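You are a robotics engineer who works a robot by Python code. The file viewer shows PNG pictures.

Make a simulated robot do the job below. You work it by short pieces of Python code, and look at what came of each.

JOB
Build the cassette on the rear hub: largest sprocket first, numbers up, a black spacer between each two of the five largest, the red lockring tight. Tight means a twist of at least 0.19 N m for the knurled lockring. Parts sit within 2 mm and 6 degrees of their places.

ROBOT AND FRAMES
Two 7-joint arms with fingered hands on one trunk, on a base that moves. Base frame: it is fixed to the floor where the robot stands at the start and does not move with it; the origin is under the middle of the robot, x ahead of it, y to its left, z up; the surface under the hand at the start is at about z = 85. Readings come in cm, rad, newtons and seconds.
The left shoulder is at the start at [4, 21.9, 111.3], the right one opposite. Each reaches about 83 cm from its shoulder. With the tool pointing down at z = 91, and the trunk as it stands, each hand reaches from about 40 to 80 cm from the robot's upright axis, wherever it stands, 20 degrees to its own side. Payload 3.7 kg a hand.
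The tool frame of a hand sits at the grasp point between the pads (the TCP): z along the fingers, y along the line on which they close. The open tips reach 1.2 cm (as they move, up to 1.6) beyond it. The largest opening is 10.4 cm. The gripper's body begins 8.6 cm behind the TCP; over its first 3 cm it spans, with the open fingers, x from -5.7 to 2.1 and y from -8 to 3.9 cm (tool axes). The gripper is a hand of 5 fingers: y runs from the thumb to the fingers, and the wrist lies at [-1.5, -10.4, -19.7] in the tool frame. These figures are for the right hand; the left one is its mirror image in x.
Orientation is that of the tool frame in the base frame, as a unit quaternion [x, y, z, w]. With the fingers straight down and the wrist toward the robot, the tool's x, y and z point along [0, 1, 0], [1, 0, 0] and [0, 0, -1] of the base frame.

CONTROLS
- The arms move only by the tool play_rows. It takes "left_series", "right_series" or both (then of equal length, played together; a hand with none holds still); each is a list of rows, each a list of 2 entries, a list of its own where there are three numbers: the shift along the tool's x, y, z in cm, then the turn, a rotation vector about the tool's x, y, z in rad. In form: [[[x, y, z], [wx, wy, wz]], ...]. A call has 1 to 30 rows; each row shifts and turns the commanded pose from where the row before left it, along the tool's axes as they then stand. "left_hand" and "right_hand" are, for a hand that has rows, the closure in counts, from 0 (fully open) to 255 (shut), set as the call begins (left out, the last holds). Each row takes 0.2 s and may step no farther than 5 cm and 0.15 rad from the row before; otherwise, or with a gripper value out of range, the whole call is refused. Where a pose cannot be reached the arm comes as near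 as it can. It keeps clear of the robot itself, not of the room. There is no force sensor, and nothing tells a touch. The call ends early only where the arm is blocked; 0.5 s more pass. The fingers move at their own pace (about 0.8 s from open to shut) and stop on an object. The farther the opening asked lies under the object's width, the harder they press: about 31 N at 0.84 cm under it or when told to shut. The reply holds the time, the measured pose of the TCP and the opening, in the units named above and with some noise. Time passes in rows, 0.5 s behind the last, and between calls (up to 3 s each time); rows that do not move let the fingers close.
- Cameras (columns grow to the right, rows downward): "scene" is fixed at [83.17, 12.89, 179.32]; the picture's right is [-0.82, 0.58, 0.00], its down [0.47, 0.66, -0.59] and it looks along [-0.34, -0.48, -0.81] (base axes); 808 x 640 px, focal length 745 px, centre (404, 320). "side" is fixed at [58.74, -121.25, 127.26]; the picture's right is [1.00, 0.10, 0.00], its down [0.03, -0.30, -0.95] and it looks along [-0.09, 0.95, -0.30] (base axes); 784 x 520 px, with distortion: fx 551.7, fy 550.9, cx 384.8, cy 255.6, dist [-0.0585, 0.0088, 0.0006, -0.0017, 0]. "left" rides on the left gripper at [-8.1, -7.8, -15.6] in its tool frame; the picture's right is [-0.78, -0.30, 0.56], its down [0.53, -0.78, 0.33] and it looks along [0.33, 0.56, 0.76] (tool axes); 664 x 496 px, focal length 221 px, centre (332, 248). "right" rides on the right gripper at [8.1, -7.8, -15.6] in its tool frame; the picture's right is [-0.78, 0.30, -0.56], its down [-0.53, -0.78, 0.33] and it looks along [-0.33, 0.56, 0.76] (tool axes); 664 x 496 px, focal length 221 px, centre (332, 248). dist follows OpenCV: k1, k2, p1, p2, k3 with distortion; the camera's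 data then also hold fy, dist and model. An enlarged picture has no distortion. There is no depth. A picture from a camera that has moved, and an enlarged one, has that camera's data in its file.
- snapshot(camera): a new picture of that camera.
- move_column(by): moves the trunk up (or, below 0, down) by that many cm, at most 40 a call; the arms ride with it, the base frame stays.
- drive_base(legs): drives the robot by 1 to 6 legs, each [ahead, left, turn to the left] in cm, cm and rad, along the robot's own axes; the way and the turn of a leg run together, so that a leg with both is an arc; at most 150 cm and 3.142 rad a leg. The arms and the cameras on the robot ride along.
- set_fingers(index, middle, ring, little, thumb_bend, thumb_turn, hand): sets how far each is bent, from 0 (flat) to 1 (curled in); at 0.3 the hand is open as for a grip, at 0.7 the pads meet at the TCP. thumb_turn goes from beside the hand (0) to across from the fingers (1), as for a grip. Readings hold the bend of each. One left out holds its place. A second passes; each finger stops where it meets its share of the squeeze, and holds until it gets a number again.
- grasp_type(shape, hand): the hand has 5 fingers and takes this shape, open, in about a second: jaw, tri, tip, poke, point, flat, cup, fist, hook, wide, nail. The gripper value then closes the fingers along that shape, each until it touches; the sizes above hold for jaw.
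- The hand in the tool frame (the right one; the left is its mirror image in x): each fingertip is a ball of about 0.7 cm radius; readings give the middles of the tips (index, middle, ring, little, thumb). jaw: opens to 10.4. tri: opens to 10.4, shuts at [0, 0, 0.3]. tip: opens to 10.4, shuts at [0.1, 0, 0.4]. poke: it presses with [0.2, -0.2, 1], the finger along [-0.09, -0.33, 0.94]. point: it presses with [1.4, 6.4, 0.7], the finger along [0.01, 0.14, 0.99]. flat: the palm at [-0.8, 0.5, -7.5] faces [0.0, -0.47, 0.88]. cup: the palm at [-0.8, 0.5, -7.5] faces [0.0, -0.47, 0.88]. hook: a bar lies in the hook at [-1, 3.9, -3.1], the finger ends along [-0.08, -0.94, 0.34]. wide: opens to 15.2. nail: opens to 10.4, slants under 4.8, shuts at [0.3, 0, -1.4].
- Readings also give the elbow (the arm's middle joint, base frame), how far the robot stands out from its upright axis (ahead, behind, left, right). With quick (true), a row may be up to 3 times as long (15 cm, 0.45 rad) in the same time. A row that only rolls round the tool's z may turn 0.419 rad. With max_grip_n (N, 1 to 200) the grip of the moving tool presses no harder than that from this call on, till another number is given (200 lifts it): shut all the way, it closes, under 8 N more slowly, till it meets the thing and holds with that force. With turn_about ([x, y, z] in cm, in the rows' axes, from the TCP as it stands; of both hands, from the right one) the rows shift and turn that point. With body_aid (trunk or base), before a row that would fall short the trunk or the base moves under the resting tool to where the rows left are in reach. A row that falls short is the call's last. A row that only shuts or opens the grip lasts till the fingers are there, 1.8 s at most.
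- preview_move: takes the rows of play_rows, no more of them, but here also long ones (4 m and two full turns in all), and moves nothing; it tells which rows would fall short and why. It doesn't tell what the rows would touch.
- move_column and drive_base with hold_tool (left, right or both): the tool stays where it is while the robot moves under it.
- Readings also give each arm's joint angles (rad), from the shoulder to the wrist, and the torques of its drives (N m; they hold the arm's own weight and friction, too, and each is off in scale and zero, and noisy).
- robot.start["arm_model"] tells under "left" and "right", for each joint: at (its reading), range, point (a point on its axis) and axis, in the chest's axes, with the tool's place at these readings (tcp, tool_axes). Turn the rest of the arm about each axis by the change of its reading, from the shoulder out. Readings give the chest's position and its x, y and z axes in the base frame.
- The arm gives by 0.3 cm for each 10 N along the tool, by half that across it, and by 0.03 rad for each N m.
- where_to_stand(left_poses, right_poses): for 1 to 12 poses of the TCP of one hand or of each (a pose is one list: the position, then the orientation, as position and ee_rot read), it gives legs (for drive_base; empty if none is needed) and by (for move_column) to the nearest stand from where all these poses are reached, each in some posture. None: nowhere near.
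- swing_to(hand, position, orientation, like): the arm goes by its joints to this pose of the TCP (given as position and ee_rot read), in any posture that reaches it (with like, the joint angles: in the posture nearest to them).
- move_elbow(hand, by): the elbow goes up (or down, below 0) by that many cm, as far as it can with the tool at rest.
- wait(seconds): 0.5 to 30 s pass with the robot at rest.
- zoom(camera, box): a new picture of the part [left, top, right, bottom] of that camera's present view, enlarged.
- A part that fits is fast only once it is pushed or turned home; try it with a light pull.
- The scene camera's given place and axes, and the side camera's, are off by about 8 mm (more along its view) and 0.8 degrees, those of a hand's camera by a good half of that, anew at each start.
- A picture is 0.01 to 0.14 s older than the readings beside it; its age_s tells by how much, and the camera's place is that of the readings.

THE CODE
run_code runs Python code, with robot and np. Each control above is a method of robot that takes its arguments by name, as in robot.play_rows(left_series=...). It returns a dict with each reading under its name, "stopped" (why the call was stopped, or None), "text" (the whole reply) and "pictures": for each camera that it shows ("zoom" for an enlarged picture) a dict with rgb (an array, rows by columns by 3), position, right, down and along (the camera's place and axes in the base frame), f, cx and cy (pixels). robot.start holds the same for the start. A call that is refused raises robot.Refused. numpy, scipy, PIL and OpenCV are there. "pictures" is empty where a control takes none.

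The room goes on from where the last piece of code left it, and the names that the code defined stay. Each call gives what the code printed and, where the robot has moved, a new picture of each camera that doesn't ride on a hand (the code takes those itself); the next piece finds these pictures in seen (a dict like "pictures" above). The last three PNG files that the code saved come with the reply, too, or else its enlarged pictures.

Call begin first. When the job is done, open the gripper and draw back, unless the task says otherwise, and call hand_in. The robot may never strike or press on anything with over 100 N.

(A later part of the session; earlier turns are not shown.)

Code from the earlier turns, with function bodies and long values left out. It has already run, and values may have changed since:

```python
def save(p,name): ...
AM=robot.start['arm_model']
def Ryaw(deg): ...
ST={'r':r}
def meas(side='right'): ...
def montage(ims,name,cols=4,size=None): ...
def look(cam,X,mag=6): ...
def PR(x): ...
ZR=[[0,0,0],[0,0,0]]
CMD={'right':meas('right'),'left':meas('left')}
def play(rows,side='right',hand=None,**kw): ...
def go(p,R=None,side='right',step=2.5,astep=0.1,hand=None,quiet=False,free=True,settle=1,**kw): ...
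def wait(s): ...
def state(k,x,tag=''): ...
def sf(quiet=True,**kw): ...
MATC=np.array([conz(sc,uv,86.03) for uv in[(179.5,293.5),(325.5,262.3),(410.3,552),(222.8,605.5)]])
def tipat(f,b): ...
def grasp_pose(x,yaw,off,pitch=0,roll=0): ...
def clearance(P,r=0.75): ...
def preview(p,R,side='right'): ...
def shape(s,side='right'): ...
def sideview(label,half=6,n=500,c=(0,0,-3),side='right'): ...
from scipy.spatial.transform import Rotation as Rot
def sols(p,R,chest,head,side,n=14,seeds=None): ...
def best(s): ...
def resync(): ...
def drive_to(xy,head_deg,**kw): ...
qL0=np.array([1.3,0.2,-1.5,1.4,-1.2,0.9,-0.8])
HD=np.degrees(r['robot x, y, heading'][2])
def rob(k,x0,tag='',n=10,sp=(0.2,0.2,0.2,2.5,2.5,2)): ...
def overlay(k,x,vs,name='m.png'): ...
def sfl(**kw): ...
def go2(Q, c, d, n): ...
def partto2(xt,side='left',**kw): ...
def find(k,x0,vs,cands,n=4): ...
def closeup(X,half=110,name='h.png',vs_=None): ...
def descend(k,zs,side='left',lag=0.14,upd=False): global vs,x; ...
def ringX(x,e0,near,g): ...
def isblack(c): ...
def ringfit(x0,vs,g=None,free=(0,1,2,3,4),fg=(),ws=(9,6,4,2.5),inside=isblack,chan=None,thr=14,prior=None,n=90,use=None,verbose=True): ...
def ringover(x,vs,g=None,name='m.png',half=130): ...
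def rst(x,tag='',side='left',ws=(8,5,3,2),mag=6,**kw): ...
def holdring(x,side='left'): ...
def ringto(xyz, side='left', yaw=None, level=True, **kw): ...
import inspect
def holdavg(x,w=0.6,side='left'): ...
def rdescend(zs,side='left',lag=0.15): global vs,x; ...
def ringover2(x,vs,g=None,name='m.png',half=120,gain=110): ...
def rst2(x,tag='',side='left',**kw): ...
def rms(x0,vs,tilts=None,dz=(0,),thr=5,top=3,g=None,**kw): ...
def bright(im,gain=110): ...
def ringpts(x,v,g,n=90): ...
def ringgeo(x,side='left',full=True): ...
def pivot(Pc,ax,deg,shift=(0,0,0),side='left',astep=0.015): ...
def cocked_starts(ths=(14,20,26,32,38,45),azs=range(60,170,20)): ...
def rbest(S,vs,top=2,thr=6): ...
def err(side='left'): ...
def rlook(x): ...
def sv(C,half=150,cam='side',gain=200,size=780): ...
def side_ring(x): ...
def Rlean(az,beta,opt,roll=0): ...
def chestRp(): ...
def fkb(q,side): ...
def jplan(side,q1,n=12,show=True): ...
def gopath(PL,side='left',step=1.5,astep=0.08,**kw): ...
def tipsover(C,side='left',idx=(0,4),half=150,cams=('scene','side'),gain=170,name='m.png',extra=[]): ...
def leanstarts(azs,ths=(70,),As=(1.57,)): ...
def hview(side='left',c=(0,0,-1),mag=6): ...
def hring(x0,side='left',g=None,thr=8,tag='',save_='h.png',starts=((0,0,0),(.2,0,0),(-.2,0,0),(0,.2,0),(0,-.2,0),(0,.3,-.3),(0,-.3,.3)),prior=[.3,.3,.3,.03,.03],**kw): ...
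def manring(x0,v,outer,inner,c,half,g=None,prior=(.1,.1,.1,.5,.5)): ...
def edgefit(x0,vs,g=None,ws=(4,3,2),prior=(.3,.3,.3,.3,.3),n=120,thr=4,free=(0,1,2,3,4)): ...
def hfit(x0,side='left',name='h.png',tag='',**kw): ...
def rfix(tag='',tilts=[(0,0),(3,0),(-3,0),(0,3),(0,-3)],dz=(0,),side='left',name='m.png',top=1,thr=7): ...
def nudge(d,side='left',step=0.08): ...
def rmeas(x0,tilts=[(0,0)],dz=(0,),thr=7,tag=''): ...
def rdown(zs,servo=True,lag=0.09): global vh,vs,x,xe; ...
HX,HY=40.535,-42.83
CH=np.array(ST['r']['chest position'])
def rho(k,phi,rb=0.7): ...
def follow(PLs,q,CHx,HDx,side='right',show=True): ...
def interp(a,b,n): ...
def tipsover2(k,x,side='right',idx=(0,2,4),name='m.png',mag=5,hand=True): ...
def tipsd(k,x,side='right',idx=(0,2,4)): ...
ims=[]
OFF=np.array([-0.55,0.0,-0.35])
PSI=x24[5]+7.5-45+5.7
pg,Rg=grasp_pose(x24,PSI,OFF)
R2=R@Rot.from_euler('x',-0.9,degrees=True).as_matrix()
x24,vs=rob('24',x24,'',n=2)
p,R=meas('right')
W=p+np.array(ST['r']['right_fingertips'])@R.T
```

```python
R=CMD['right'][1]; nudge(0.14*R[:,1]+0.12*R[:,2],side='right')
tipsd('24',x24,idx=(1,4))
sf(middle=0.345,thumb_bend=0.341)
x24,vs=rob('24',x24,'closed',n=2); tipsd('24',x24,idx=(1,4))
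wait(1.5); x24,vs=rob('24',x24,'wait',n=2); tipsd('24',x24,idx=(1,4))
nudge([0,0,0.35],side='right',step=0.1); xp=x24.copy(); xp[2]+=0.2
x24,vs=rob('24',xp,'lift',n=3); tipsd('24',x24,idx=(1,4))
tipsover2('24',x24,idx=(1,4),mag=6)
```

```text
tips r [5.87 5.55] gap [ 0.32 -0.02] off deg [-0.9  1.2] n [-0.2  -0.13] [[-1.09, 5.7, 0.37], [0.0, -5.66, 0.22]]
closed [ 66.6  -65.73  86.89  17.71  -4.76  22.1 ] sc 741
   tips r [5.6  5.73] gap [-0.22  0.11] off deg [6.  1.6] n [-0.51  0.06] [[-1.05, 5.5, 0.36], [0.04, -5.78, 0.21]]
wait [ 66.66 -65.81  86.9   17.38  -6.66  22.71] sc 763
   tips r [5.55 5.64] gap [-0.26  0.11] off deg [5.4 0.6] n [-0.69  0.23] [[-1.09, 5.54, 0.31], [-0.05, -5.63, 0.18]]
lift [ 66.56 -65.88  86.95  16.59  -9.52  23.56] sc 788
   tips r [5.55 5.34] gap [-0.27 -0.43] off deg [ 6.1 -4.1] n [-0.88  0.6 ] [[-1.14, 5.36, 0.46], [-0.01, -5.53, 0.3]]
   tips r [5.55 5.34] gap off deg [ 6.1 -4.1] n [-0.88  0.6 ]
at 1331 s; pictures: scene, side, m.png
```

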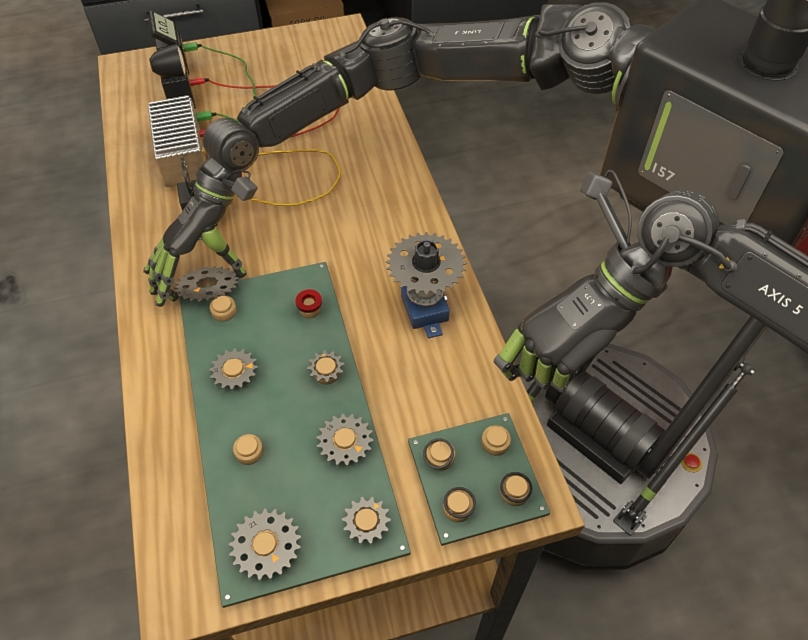

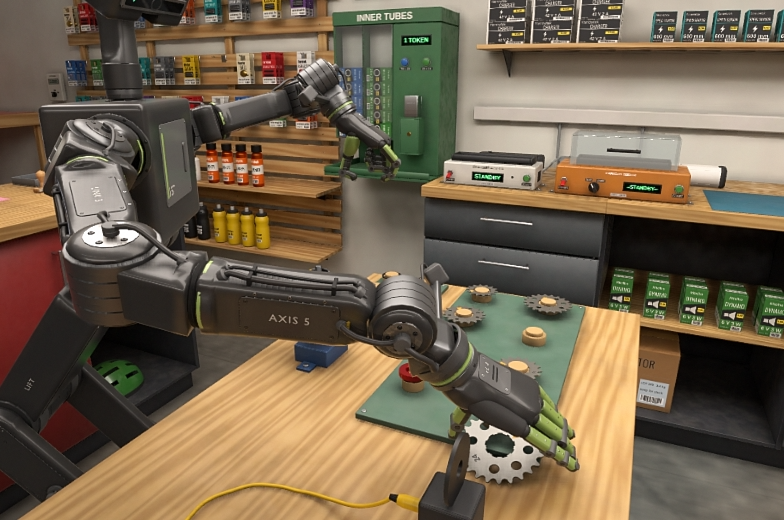

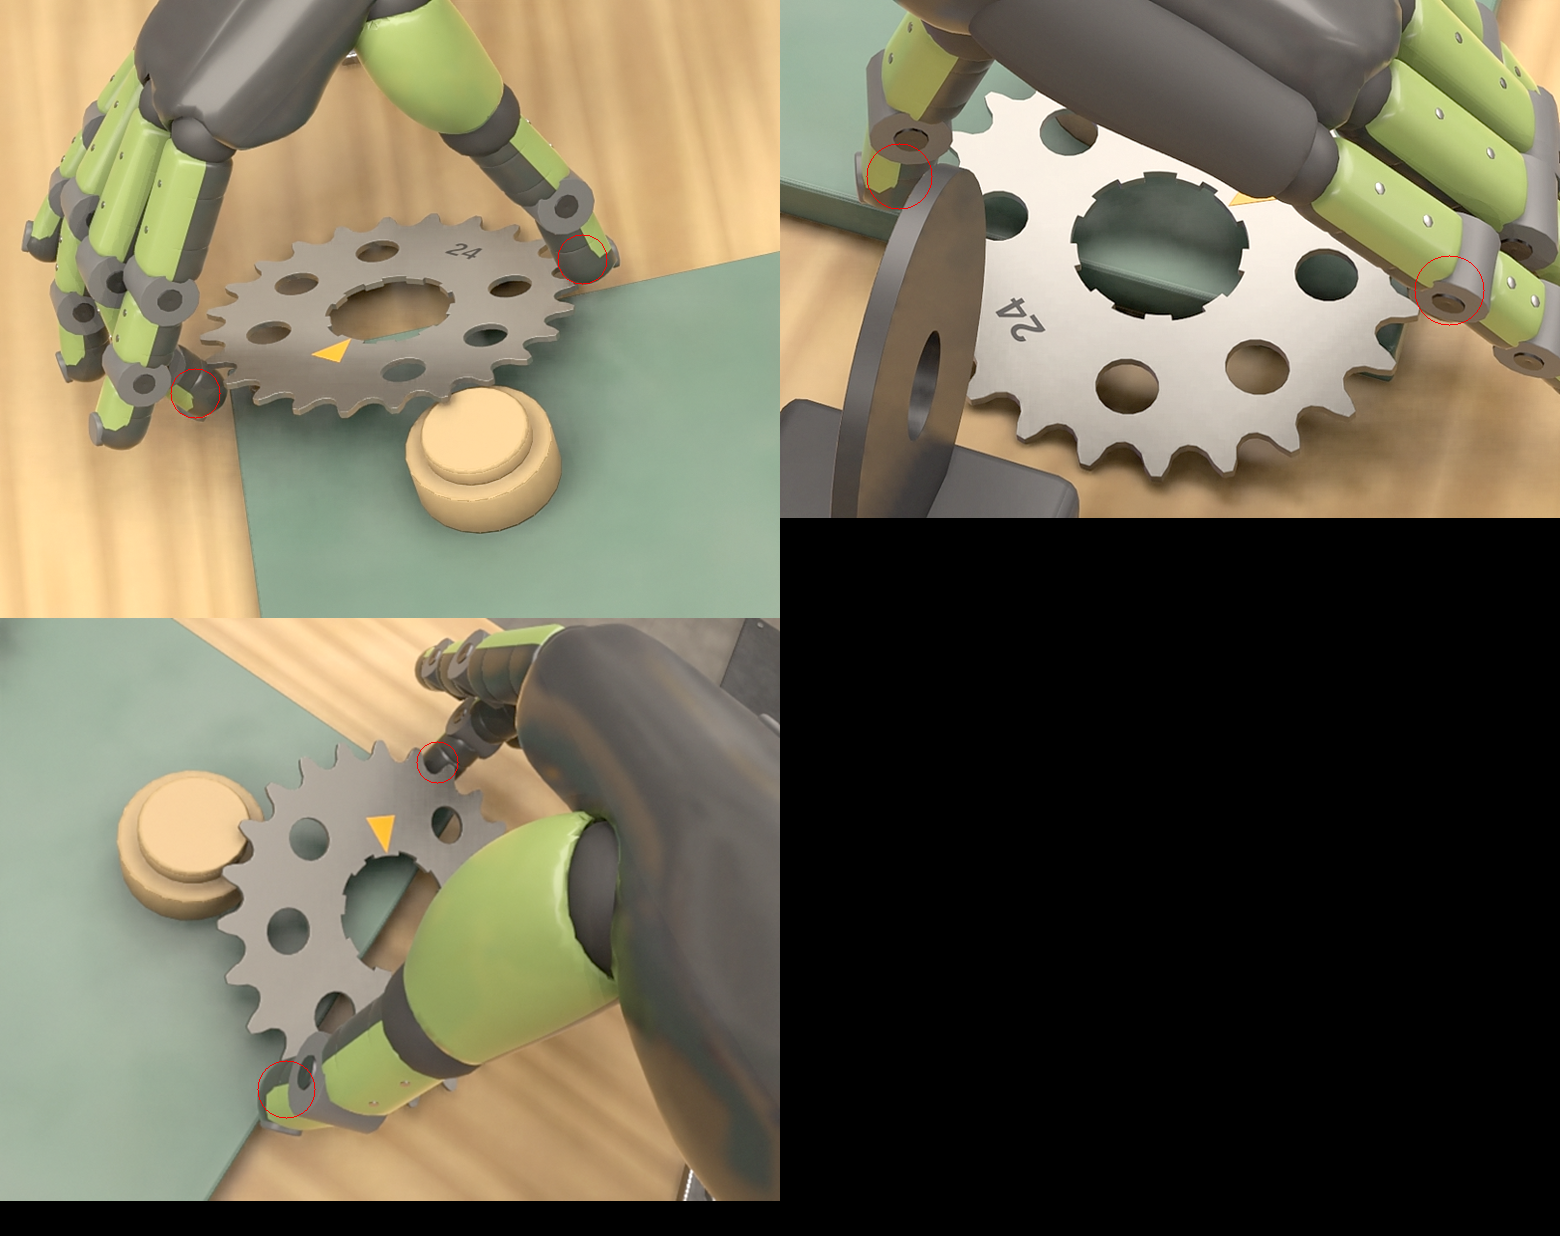

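```python
nudge([0,0.1,-0.3],side='right',step=0.1)
sf(middle=0.27,thumb_bend=0.25)
go(CMD['right'][0]-3.5*Rg[:,2],side='right',step=0.5,quiet=True)
go(np.array([62,-58,102]),Ryaw(0),side='right',step=2,quiet=True)
xp=x24.copy(); xp[4]=-2; xp[3]=17.5; xp[2]=86.87
x24,vs=rob('24',xp,'rest',n=12,sp=(0.3,0.3,0.3,3,3,2)); overlay('24',x24,vs)
print(MATC, ST['r']['robot x, y, heading'])
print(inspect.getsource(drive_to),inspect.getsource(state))
```

```text
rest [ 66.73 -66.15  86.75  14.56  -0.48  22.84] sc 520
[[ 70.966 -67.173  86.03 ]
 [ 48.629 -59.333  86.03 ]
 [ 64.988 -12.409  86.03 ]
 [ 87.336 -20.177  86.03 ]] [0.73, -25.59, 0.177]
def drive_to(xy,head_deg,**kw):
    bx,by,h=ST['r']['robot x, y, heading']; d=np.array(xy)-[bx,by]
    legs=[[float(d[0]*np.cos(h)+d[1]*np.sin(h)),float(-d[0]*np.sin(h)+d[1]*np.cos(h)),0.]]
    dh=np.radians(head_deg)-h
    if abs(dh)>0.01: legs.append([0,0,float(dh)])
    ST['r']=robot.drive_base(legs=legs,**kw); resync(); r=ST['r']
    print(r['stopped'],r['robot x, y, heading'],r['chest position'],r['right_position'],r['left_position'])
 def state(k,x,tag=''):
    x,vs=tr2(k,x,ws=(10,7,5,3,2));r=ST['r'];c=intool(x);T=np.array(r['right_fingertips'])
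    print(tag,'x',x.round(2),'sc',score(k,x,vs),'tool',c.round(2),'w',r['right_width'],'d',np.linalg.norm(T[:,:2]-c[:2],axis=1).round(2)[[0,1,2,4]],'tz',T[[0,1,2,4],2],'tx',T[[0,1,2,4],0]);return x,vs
at 1339 s; pictures: scene, side, m.png
```

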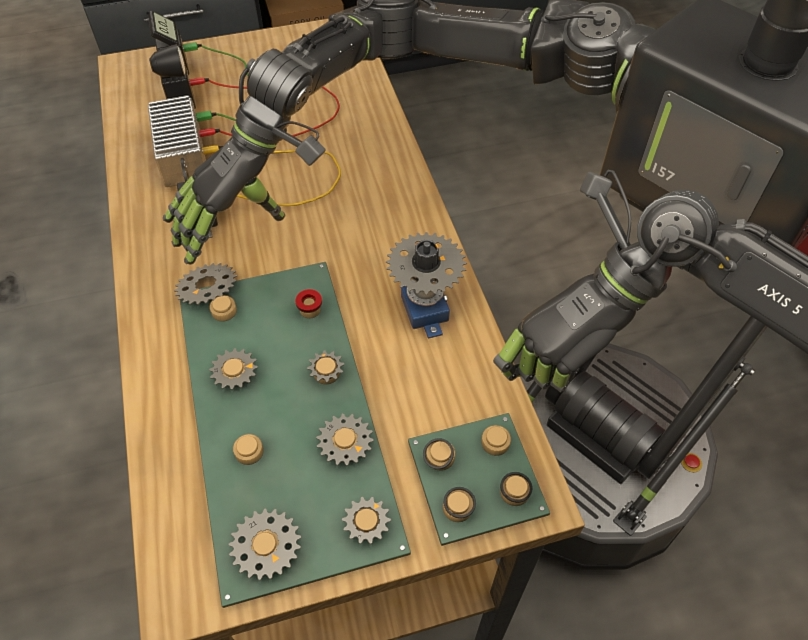

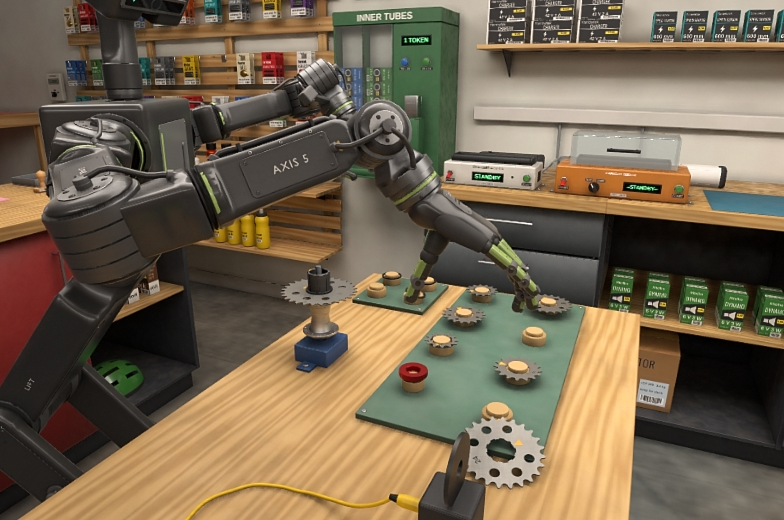

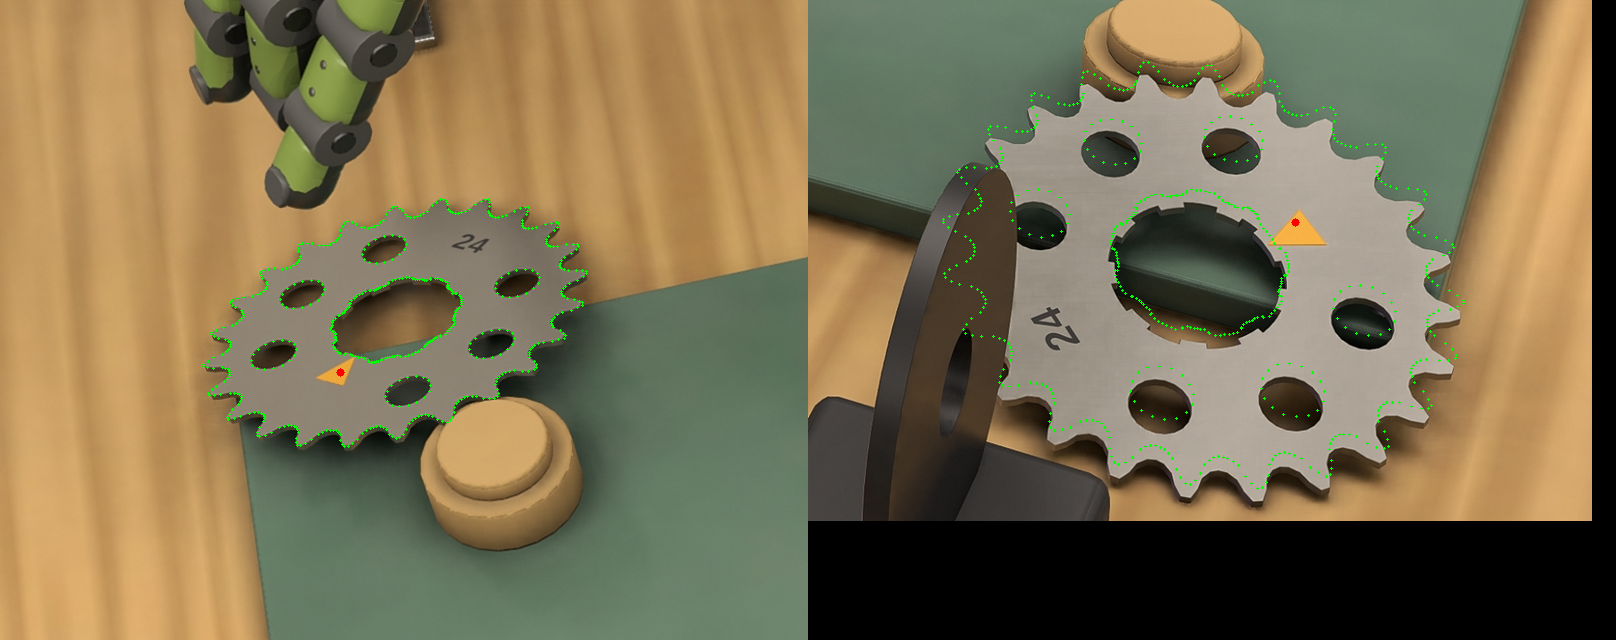

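```python
import inspect, types
r=robot.wait(seconds=0.5)
print(r['text'][:3000])
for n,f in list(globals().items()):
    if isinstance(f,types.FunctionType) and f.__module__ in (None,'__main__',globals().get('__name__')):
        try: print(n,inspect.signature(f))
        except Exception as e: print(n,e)
```

```text
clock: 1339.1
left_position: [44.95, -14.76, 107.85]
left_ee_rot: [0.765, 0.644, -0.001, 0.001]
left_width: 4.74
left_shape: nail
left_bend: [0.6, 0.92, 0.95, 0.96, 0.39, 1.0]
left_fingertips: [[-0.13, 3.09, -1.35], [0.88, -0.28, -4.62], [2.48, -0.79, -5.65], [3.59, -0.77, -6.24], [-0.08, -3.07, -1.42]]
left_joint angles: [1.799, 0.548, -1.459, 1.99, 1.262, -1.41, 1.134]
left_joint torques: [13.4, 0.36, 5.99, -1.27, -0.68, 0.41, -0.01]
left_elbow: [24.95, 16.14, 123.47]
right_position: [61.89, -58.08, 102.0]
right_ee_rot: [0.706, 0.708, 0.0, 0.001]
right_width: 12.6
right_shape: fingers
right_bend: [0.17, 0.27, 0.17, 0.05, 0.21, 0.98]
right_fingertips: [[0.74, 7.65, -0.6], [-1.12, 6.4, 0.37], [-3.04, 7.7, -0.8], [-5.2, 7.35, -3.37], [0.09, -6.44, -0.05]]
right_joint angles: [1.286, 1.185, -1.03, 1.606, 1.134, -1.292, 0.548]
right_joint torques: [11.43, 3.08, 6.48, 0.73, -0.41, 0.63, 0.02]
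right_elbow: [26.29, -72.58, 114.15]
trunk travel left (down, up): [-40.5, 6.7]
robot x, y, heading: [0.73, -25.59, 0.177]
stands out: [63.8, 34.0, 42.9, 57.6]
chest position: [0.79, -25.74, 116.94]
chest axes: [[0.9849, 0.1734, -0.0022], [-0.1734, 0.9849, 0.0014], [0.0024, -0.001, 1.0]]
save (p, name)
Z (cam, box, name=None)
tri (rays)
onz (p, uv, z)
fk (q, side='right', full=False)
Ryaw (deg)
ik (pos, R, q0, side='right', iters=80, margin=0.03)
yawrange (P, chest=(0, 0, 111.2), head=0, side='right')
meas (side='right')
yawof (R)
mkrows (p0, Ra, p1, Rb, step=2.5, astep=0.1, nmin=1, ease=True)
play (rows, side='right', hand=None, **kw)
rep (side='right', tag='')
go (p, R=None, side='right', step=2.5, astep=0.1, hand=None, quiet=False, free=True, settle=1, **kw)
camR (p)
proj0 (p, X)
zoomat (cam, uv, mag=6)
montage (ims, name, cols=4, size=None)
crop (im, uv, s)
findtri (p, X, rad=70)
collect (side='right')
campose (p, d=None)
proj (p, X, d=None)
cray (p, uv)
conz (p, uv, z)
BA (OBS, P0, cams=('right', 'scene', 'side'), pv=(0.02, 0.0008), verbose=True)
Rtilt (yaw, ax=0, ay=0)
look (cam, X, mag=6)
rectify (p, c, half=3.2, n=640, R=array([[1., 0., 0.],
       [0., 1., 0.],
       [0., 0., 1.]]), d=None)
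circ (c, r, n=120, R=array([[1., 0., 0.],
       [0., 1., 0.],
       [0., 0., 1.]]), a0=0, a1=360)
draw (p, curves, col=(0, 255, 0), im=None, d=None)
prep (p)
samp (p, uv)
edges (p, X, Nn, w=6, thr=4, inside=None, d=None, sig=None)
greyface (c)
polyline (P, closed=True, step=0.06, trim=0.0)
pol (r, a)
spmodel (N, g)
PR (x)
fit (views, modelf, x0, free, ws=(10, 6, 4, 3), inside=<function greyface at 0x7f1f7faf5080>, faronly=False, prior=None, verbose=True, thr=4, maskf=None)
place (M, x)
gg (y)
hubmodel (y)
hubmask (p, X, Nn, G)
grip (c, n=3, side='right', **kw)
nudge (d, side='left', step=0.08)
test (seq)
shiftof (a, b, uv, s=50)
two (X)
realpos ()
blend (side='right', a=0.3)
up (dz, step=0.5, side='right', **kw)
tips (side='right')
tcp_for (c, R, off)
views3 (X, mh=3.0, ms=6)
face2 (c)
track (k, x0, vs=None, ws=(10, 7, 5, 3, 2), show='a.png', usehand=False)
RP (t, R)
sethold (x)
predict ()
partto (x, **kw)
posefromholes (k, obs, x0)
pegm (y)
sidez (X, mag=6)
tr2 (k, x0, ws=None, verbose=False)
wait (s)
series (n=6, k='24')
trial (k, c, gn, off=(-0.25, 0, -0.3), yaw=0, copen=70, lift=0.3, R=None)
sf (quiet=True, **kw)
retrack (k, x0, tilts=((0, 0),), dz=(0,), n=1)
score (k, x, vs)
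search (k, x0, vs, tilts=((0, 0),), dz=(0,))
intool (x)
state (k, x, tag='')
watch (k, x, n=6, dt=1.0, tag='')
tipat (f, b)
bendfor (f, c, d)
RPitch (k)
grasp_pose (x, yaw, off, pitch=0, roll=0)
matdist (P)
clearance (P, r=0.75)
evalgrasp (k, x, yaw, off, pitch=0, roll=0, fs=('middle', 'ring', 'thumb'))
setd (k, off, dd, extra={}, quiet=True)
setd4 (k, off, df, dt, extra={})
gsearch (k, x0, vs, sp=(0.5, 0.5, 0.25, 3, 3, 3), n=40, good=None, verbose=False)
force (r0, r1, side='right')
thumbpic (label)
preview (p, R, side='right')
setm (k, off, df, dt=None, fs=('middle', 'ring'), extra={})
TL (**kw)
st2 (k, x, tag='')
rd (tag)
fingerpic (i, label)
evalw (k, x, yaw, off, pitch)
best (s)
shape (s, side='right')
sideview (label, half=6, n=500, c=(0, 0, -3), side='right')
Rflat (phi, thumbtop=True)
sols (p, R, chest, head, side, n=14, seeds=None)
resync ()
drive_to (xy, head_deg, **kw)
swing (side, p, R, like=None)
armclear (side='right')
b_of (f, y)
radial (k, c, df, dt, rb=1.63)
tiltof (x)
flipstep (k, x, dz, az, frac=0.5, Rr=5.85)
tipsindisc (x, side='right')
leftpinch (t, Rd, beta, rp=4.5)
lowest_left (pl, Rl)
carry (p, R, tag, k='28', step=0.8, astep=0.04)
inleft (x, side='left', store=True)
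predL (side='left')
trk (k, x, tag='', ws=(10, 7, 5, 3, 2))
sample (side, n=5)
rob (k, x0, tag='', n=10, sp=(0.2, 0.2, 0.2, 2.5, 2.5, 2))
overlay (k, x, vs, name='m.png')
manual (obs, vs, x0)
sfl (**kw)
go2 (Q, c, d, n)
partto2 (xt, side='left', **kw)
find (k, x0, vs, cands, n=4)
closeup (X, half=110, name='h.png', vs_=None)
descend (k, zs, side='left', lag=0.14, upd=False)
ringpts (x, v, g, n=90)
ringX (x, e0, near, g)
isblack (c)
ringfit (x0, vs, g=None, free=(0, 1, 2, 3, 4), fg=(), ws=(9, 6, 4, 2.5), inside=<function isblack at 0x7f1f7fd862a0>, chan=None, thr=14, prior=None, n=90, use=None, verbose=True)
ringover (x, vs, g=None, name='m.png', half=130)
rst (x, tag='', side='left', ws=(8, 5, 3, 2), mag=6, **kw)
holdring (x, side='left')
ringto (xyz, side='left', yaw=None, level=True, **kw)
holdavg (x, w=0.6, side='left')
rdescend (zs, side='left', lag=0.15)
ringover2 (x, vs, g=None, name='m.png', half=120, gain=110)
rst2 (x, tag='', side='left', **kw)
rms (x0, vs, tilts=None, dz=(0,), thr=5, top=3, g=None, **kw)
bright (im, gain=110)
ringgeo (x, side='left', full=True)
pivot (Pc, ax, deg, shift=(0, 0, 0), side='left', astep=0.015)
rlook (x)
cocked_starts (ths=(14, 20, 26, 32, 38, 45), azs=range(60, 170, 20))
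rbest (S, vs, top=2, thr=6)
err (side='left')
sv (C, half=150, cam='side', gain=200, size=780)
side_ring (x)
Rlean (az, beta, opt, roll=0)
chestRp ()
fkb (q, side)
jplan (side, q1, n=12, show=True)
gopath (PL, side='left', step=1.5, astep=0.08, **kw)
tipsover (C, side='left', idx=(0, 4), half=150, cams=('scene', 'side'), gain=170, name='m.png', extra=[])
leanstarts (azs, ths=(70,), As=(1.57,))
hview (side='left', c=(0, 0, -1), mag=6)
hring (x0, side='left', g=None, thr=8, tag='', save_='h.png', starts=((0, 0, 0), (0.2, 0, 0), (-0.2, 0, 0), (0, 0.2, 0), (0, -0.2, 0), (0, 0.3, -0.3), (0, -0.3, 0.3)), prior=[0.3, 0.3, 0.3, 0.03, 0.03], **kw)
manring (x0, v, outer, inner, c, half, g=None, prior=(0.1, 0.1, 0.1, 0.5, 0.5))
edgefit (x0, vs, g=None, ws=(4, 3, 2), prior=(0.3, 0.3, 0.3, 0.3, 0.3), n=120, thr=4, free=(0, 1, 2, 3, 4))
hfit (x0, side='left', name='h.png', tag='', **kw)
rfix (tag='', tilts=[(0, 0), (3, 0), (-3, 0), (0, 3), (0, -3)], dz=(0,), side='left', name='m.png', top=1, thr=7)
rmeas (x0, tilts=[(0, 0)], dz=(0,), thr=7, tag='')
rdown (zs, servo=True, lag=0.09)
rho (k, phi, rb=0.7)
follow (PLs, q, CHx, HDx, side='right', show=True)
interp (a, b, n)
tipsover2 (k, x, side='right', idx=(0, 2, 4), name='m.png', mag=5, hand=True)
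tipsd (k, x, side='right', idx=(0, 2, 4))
at 1339 s; pictures: scene, side
```

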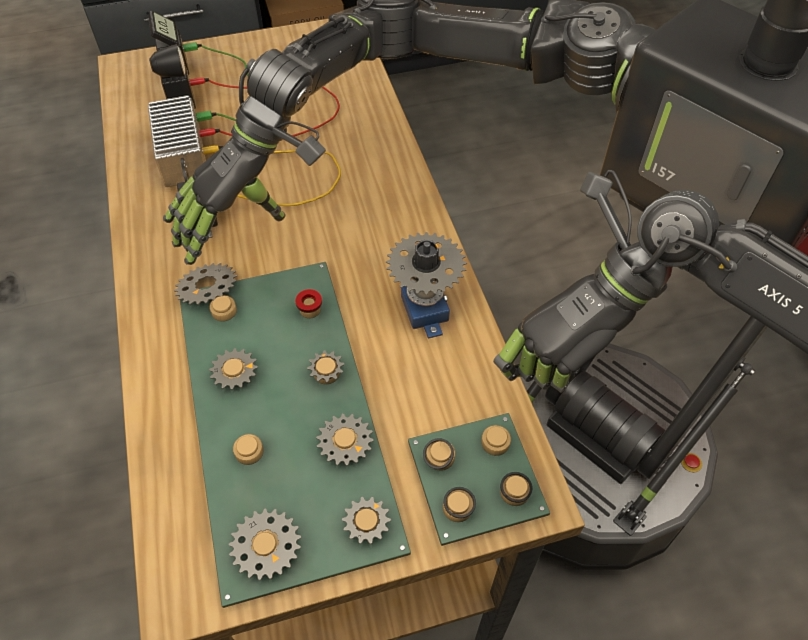

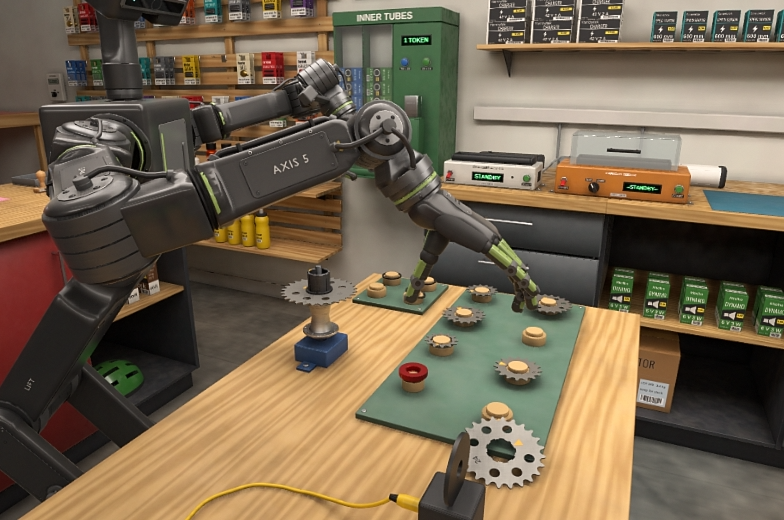

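```python
x24=rob('24',np.array([66.68,-66.35,86.5,14.6,-0.5,22.8]),'24',n=20,sp=(0.3,0.3,0.3,4,4,2))
print(x24)
```

```text
24 [ 66.7  -66.31  86.56  14.42  -0.46  22.87] sc 954
(array([ 66.697, -66.311,  86.561,  14.421,  -0.465,  22.871]), [{'position': array([ 83.17,  12.89, 179.32]), 'right': array([-0.818,  0.576,  0.   ]), 'down': array([ 0.467,  0.663, -0.586]), 'along': array([-0.337, -0.479, -0.811]), 'f': 4458.1, 'cx': 1591.3, 'cy': 544.3, 'age_s': 0.09, 'rgb': array([[[179, 138,  84],
        [179, 138,  84],
        [179, 138,  84],
        ...,
        [193, 153,  96],
        [194, 152,  97],
        [194, 151,  97]],

       [[179, 138,  84],
        [179, 138,  84],
        [180, 139,  85],
        ...,
        [192, 152,  95],
        [195, 155,  97],
        [195, 154,  97]],

       [[180, 138,  84],
        [181, 139,  85],
        [179, 138,  84],
        ...,
        [192, 153,  95],
        [193, 154,  96],
        [194, 154,  97]],

       ...,

       [[222, 177, 112],
        [223, 178, 113],
        [223, 178, 113],
        ...,
        [113, 135, 111],
        [111, 133, 109],
        [110, 132, 108]],

       [[223, 177, 112],
        [223, 178, 112],
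        [223, 178, 113],
        ...,
        [110, 132, 109],
        [111, 133, 109],
        [111, 133, 110]],

       [[223, 178, 112],
        [223, 178, 112],
        [222, 177, 113],
        ...,
        [111, 133, 110],
        [112, 133, 111],
        [112, 133, 111]]], shape=(640, 808, 3), dtype=uint8), 'cam': 'scene', '_R': array([[-0.818,  0.467, -0.337],
       [ 0.576,  0.663, -0.479],
       [ 0.   , -0.586, -0.811]]), '_im': array([[[179.035, 138.016,  84.016],
        [179.111, 138.1  ,  84.105],
        [179.257, 138.34 ,  84.459],
        ...,
        [193.156, 152.784,  95.945],
        [194.012, 152.926,  96.684],
        [194.367, 152.699,  96.964]],

       [[179.297, 138.096,  84.096],
        [179.4  , 138.248,  84.25 ],
        [179.43 , 138.558,  84.599],
        ...,
        [193.025, 153.036,  95.856],
        [193.961, 153.643,  96.505],
        [194.446, 153.688,  96.877]],

       [[179.795, 138.241,  84.25 ],
        [179.825, 138.428,  84.437],
        [179.413, 138.574,  84.62 ],
        ...,
        [192.839, 153.305,  95.785],
        [193.353, 153.86 ,  96.189],
        [193.853, 154.041,  96.651]],

       ...,

       [[222.681, 177.55 , 112.368],
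        [222.844, 177.743, 112.494],
        [222.824, 177.528, 112.447],
        ...,
        [111.591, 133.811, 110.226],
        [111.088, 133.259, 109.404],
        [110.708, 132.91 , 109.05 ]],

       [[222.879, 177.548, 112.109],
        [222.906, 177.783, 112.324],
        [222.709, 177.646, 112.64 ],
        ...,
        [110.979, 133.194, 109.792],
        [111.086, 132.944, 109.551],
        [111.081, 132.889, 109.638]],

       [[222.978, 177.744, 112.027],
        [222.869, 177.785, 112.222],
        [222.47 , 177.457, 112.692],
        ...,
        [110.91 , 133.125, 109.941],
        [111.367, 132.935, 110.116],
        [111.541, 132.982, 110.353]]], shape=(640, 808, 3), dtype=float32)}, {'position': array([  58.74, -121.25,  127.26]), 'right': array([0.995, 0.099, 0.   ]), 'down': array([ 0.03 , -0.303, -0.952]), 'along': array([-0.094,  0.948, -0.305]), 'f': 3167.9, 'cx': -295.3, 'cy': -886.6, 'age_s': 0.112, 'rgb': array([[[103, 122, 102],
        [103, 122, 103],
        [102, 121, 103],
        ...,
        [220, 172, 108],
        [221, 172, 108],
        [221, 174, 109]],

       [[103, 123, 103],
        [102, 122, 103],
        [102, 122, 103],
        ...,
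        [221, 172, 109],
        [223, 174, 110],
        [222, 174, 109]],

       [[103, 122, 103],
        [103, 124, 104],
        [103, 123, 104],
        ...,
        [222, 173, 110],
        [223, 174, 110],
        [224, 176, 111]],

       ...,

       [[ 70,  67,  64],
        [ 72,  68,  65],
        [ 69,  66,  63],
        ...,
        [193, 148,  94],
        [192, 148,  94],
        [191, 147,  94]],

       [[ 67,  64,  62],
        [ 71,  67,  65],
        [ 68,  65,  62],
        ...,
        [191, 146,  93],
        [190, 146,  93],
        [191, 147,  94]],

       [[ 68,  65,  62],
        [ 70,  67,  64],
        [ 67,  64,  62],
        ...,
        [191, 145,  93],
        [190, 146,  93],
        [189, 145,  92]]], shape=(521, 784, 3), dtype=uint8), 'cam': 'side', '_R': array([[ 0.995,  0.03 , -0.094],
       [ 0.099, -0.303,  0.948],
       [-0.   , -0.952, -0.305]]), '_im': array([[[102.812, 122.239, 102.683],
        [102.545, 121.992, 102.892],
        [102.004, 121.65 , 102.869],
        ...,
        [220.396, 171.859, 108.188],
        [221.461, 172.906, 108.793],
        [221.61 , 173.515, 108.954]],

       [[102.737, 122.493, 102.961],
        [102.478, 122.355, 103.101],
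        [102.107, 122.109, 103.   ],
        ...,
        [221.113, 172.294, 108.851],
        [222.161, 173.453, 109.416],
        [222.347, 174.033, 109.489]],

       [[102.685, 122.468, 103.019],
        [102.56 , 122.725, 103.176],
        [102.102, 122.291, 102.811],
        ...,
        [222.001, 173.185, 109.504],
        [222.756, 173.973, 109.973],
        [223.203, 174.664, 110.351]],

       ...,

       [[ 70.371,  67.082,  64.035],
        [ 70.554,  66.98 ,  64.048],
        [ 69.319,  65.995,  63.035],
        ...,
        [192.184, 147.392,  93.916],
        [191.645, 147.464,  93.858],
        [191.192, 147.286,  93.84 ]],

       [[ 69.153,  65.832,  63.393],
        [ 69.714,  66.253,  63.748],
        [ 68.673,  65.504,  62.787],
        ...,
        [191.493, 146.544,  93.591],
        [190.691, 146.433,  93.311],
        [190.538, 146.52 ,  93.427]],

       [[ 68.784,  65.607,  63.021],
        [ 69.23 ,  65.981,  63.426],
        [ 68.2  ,  65.111,  62.641],
        ...,
        [191.122, 145.892,  93.445],
        [190.231, 145.893,  93.006],
        [189.957, 145.926,  92.929]]], shape=(521, 784, 3), dtype=float32)}])
at 1339 s; pictures: 2456_zoom.png, 2457_zoom.png
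```

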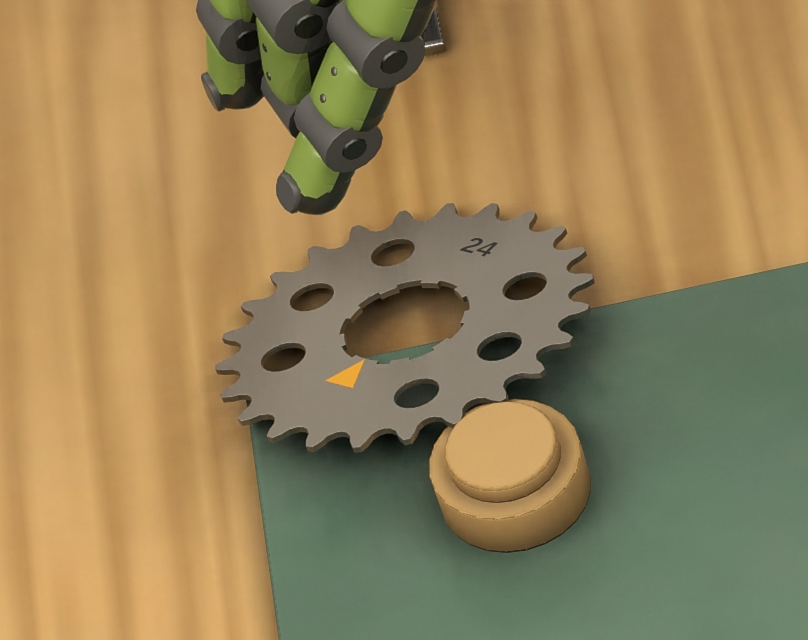

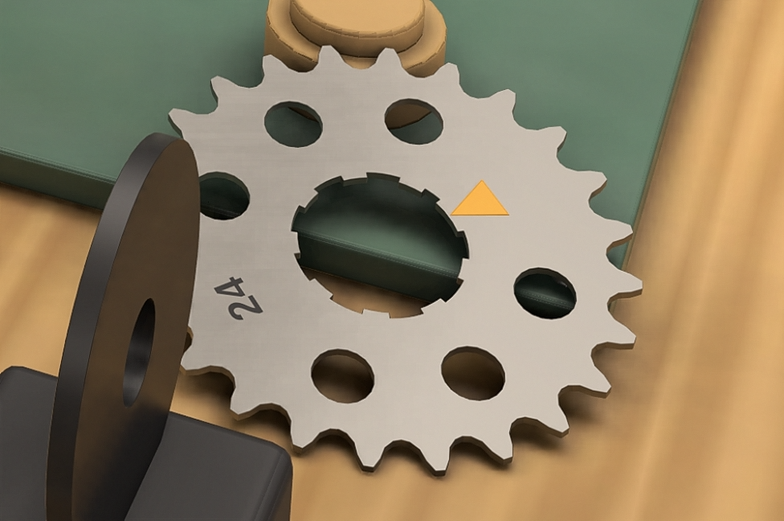

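```python
x24,vs=x24
import PIL.Image as PI
save(vs[0],'a.png')
```

```text
at 1339 s; pictures: a.png
```

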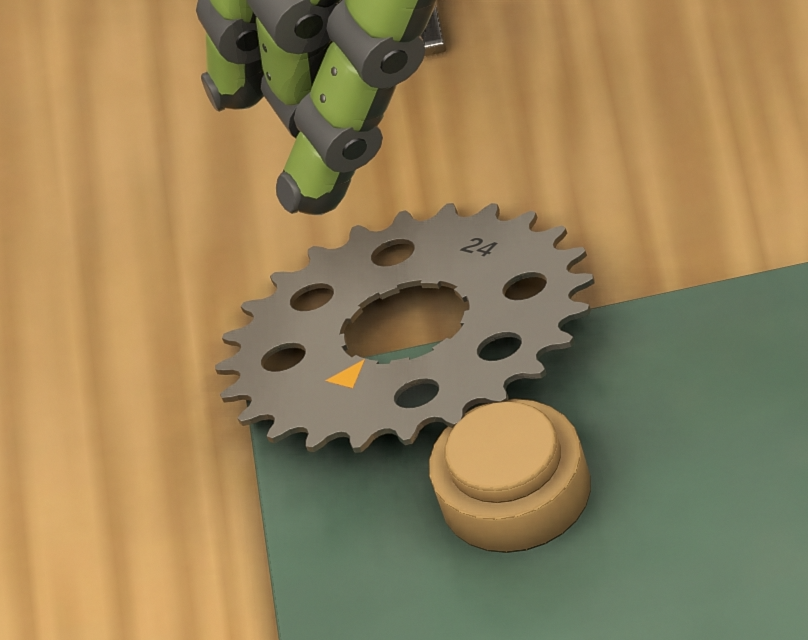

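```python
print(CH,HD)
def Rshake(phi,side='left'):
    z=np.array([np.cos(np.radians(phi)),np.sin(np.radians(phi)),0]); x=np.array([0,0,-1. if side=='left' else 1.]); return np.c_[x,np.cross(z,x),z]
for P in ([HX,HY,98.2],[50,-36,98],[56,-40,98]):
    print('left shake',P,[(phi,best(sols(P,Rshake(phi),CH,HD,'left',n=6))) for phi in range(-180,30,15)])
for P in ([50,-36,101],[56,-40,101]):
    print('right down',P,[(y,best(sols(P,Ryaw(y),CH,HD,'right',n=6))) for y in range(-90,180,15)])
OFFR=np.array([0.16,-0.09,-1.12])
def bandpose(x,psi,thumb_in=True,rb=1.65,rr=4.87,dn=0):
    t,Rd=PR(np.r_[x[:5],0]); e=Rd@np.array([np.cos(np.radians(psi)),np.sin(np.radians(psi)),0])
    R=Rd@Ryaw(psi if thumb_in else psi+180); return t+e*(rb+rr)/2+dn*Rd[:,2]-R@OFFR,R
for ti in (True,False):
    print('pick',ti,[(psi,best(sols(*bandpose(x24,psi,ti),CH,HD,'right',n=6))) for psi in (range(-60,70,15) if ti else range(120,250,15))])
```

```text
[  0.75 -25.71 117.12] 10.14135297381557
left shake [40.535, -42.83, 98.2] [(-180, None), (-165, None), (-150, np.float64(0.03)), (-135, np.float64(0.05)), (-120, np.float64(0.47)), (-105, np.float64(0.62)), (-90, np.float64(0.5)), (-75, np.float64(0.36)), (-60, np.float64(0.35)), (-45, np.float64(0.12)), (-30, np.float64(0.06)), (-15, None), (0, None), (15, None)]
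left shake [50, -36, 98] [(-180, None), (-165, None), (-150, None), (-135, np.float64(0.2)), (-120, np.float64(0.24)), (-105, np.float64(0.58)), (-90, np.float64(0.71)), (-75, np.float64(0.04)), (-60, np.float64(0.36)), (-45, np.float64(0.28)), (-30, np.float64(0.03)), (-15, np.float64(0.06)), (0, None), (15, None)]
left shake [56, -40, 98] [(-180, None), (-165, None), (-150, None), (-135, None), (-120, None), (-105, np.float64(0.41)), (-90, np.float64(0.49)), (-75, np.float64(0.32)), (-60, np.float64(0.35)), (-45, np.float64(0.16)), (-30, np.float64(0.04)), (-15, None), (0, None), (15, None)]
right down [50, -36, 101] [(-90, np.float64(0.04)), (-75, None), (-60, np.float64(0.14)), (-45, np.float64(0.19)), (-30, np.float64(0.04)), (-15, np.float64(0.15)), (0, np.float64(0.26)), (15, np.float64(0.37)), (30, np.float64(0.41)), (45, np.float64(0.48)), (60, np.float64(0.14)), (75, np.float64(0.4)), (90, np.float64(0.57)), (105, np.float64(0.33)), (120, np.float64(0.57)), (135, np.float64(0.43)), (150, None), (165, np.float64(0.28))]
right down [56, -40, 101] [(-90, np.float64(0.12)), (-75, None), (-60, np.float64(0.18)), (-45, np.float64(0.04)), (-30, np.float64(0.42)), (-15, np.float64(0.06)), (0, np.float64(0.55)), (15, np.float64(0.49)), (30, np.float64(0.03)), (45, np.float64(0.73)), (60, np.float64(0.66)), (75, np.float64(0.83)), (90, np.float64(0.73)), (105, np.float64(0.1)), (120, np.float64(0.29)), (135, np.float64(0.14)), (150, np.float64(0.06)), (165, np.float64(0.03))]
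pick True [(-60, np.float64(0.75)), (-45, np.float64(0.64)), (-30, np.float64(0.59)), (-15, np.float64(0.76)), (0, np.float64(0.65)), (15, np.float64(0.43)), (30, None), (45, None), (60, None)]
pick False [(120, np.float64(0.39)), (135, np.float64(0.81)), (150, np.float64(0.97)), (165, np.float64(1.24)), (180, np.float64(1.07)), (195, np.float64(0.77)), (210, np.float64(0.6)), (225, None), (240, None)]
at 1339 s; pictures: none, as the robot has not moved
```

```python
resync()
q=np.array(ST['r']['left_joint angles'])
A=(CMD['left'][0],CMD['left'][1]); B=(np.array([53,-36,104.]),Rshake(-97)); C=(np.array([53,-38,97.5]),Rshake(-97)); D=(np.array([HX,HY,101.]),Rshake(-97)); E=(np.array([HX,HY,97.3]),Rshake(-97))
PL=interp(A,B,8)+interp(B,C,2)+interp(C,D,3)+interp(D,E,1)
follow(PL,q,CH,HD,'left')
print(AM['left']['range'])
print(preview(*B,side='left')[:600])
```

```text
[ 46.  -17.4 107.4] 0.56 [ 1.71  0.55 -1.42  1.95  1.26 -1.27  1.18] [ 25.  16. 121.]
[ 47.  -20.1 106.9] 0.6 [ 1.61  0.55 -1.38  1.91  1.26 -1.13  1.22] [ 26.  16. 119.]
[ 48.  -22.7 106.4] 0.64 [ 1.51  0.55 -1.35  1.87  1.26 -0.98  1.26] [ 26.  16. 116.]
[ 49.  -25.4 105.9] 0.69 [ 1.41  0.52 -1.32  1.83  1.24 -0.82  1.29] [ 26.  16. 113.]
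[ 50.  -28.  105.4] 0.74 [ 1.3   0.48 -1.29  1.77  1.24 -0.65  1.31] [ 26.  15. 110.]
[ 51.  -30.7 105. ] 0.82 [ 1.19  0.43 -1.27  1.69  1.26 -0.48  1.3 ] [ 26.  13. 107.]
[ 52.  -33.3 104.5] 0.75 [ 1.1   0.35 -1.26  1.59  1.39 -0.3   1.19] [ 26.  10. 104.]
[ 53. -36. 104.] 0.62 [ 0.95  0.22 -1.16  1.46  1.8  -0.22  0.72] [ 25.   6. 100.]
[ 53.  -37.  100.8] 0.55 [ 0.83  0.15 -1.08  1.38  1.84 -0.27  0.53] [24.  4. 97.]
[ 53.  -38.   97.5] 0.48 [ 0.74  0.08 -0.99  1.3   1.89 -0.34  0.34] [22.  1. 94.]
[ 48.8 -39.6  98.7] 0.6 [ 0.89  0.2  -1.32  1.49  1.71 -0.04  0.76] [24.  5. 98.]
[ 44.7 -41.2  99.8] 0.63 [ 1.18  0.23 -1.73  1.66  2.14  0.34  0.61] [ 28.   7. 105.]
[ 40.5 -42.8 101. ] 0.53 [ 1.26  0.2  -1.84  1.81  2.34  0.52  0.48] [ 29.   6. 107.]
[ 40.5 -42.8  97.3] 0.6 [ 1.14  0.2  -1.82  1.73  2.18  0.48  0.53] [ 28.   6. 104.]
[[-1.15192, 2.96706], [-0.40143, 2.56563], [-2.56563, 2.56563], [0.03491, 2.51327], [-2.86234, 2.86234], [-2.00713, 2.00713], [-3.00197, 3.00197]]
every row is in reach
left fingertips at the last pose, as now bent (base frame): [[56.2, -35.2, 104.2], [53.3, -31.6, 103.2], [53.0, -30.5, 101.6], [53.0, -29.9, 100.5], [50.1, -34.4, 104.2]]
at 1339 s; pictures: scene, side
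```

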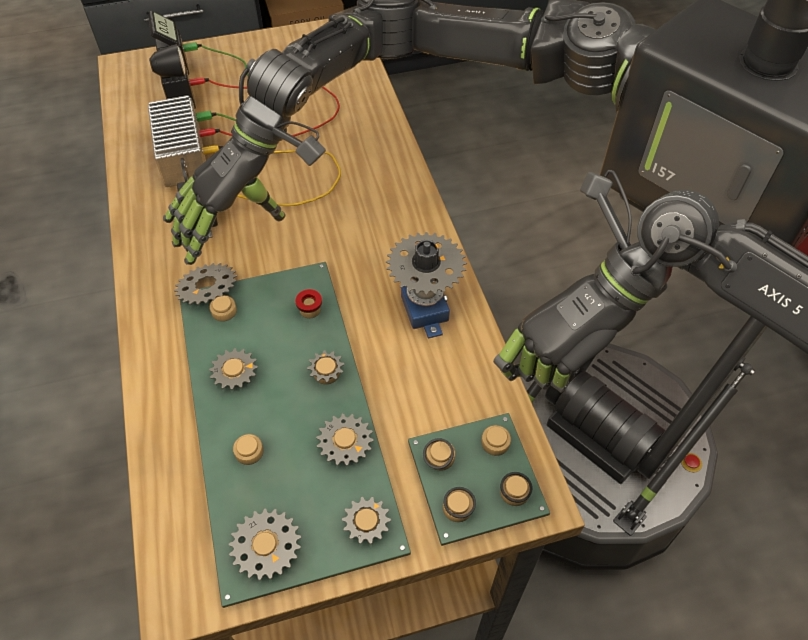

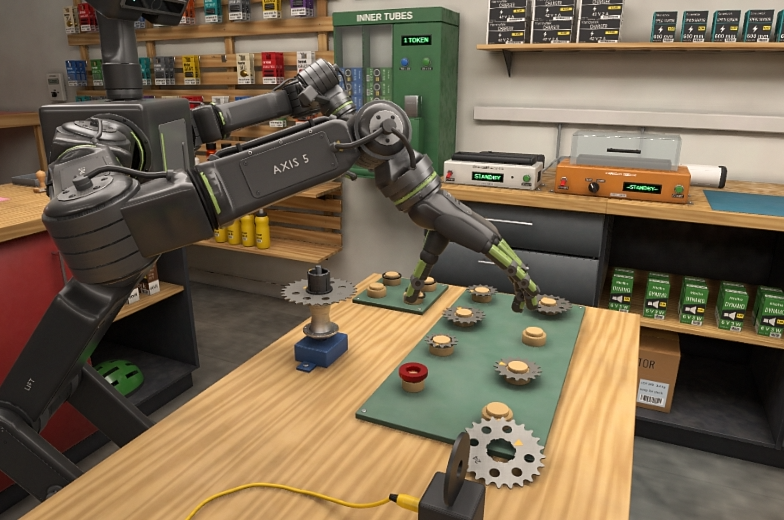

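```python
gopath(interp(A,B,4),'left',step=2.0,astep=0.09)
shape('jaw','left')
ST['r']=robot.set_fingers(hand='left',index=0.52,middle=0,ring=0,little=0,thumb_bend=0.52,thumb_turn=1.0)
wait(1)
print(ST['r']['left_fingertips'],ST['r']['left_bend'])
p,R=meas('left'); Cc=p+R@np.array([0,0,-3.])
va=look('scene',Cc,3); vb=look('side',Cc,4)
montage([va['rgb'],vb['rgb']],'m.png',cols=2)
```

```text
q [0.949, 0.223, -1.133, 1.477, 1.698, -0.243, 0.817] [24.79, 6.22, 98.9] [0.75, -25.73, 116.52]
   err [-0.04 -0.11  0.11] [ 0.25  0.07 -0.24] [[-0.13, 3.09, -1.35], [0.88, -0.28, -4.62], [-0.08, -3.07, -1.42]]
[[-0.68, 4.39, 0.65], [1.02, 8.62, -0.53], [3.1, 8.66, -1.26], [4.46, 4.86, -1.42], [0.23, -4.44, 0.39]] [0.4, 0.14, 0.1, 0.39, 0.36, 0.99]
at 1348 s; pictures: scene, side, m.png
```

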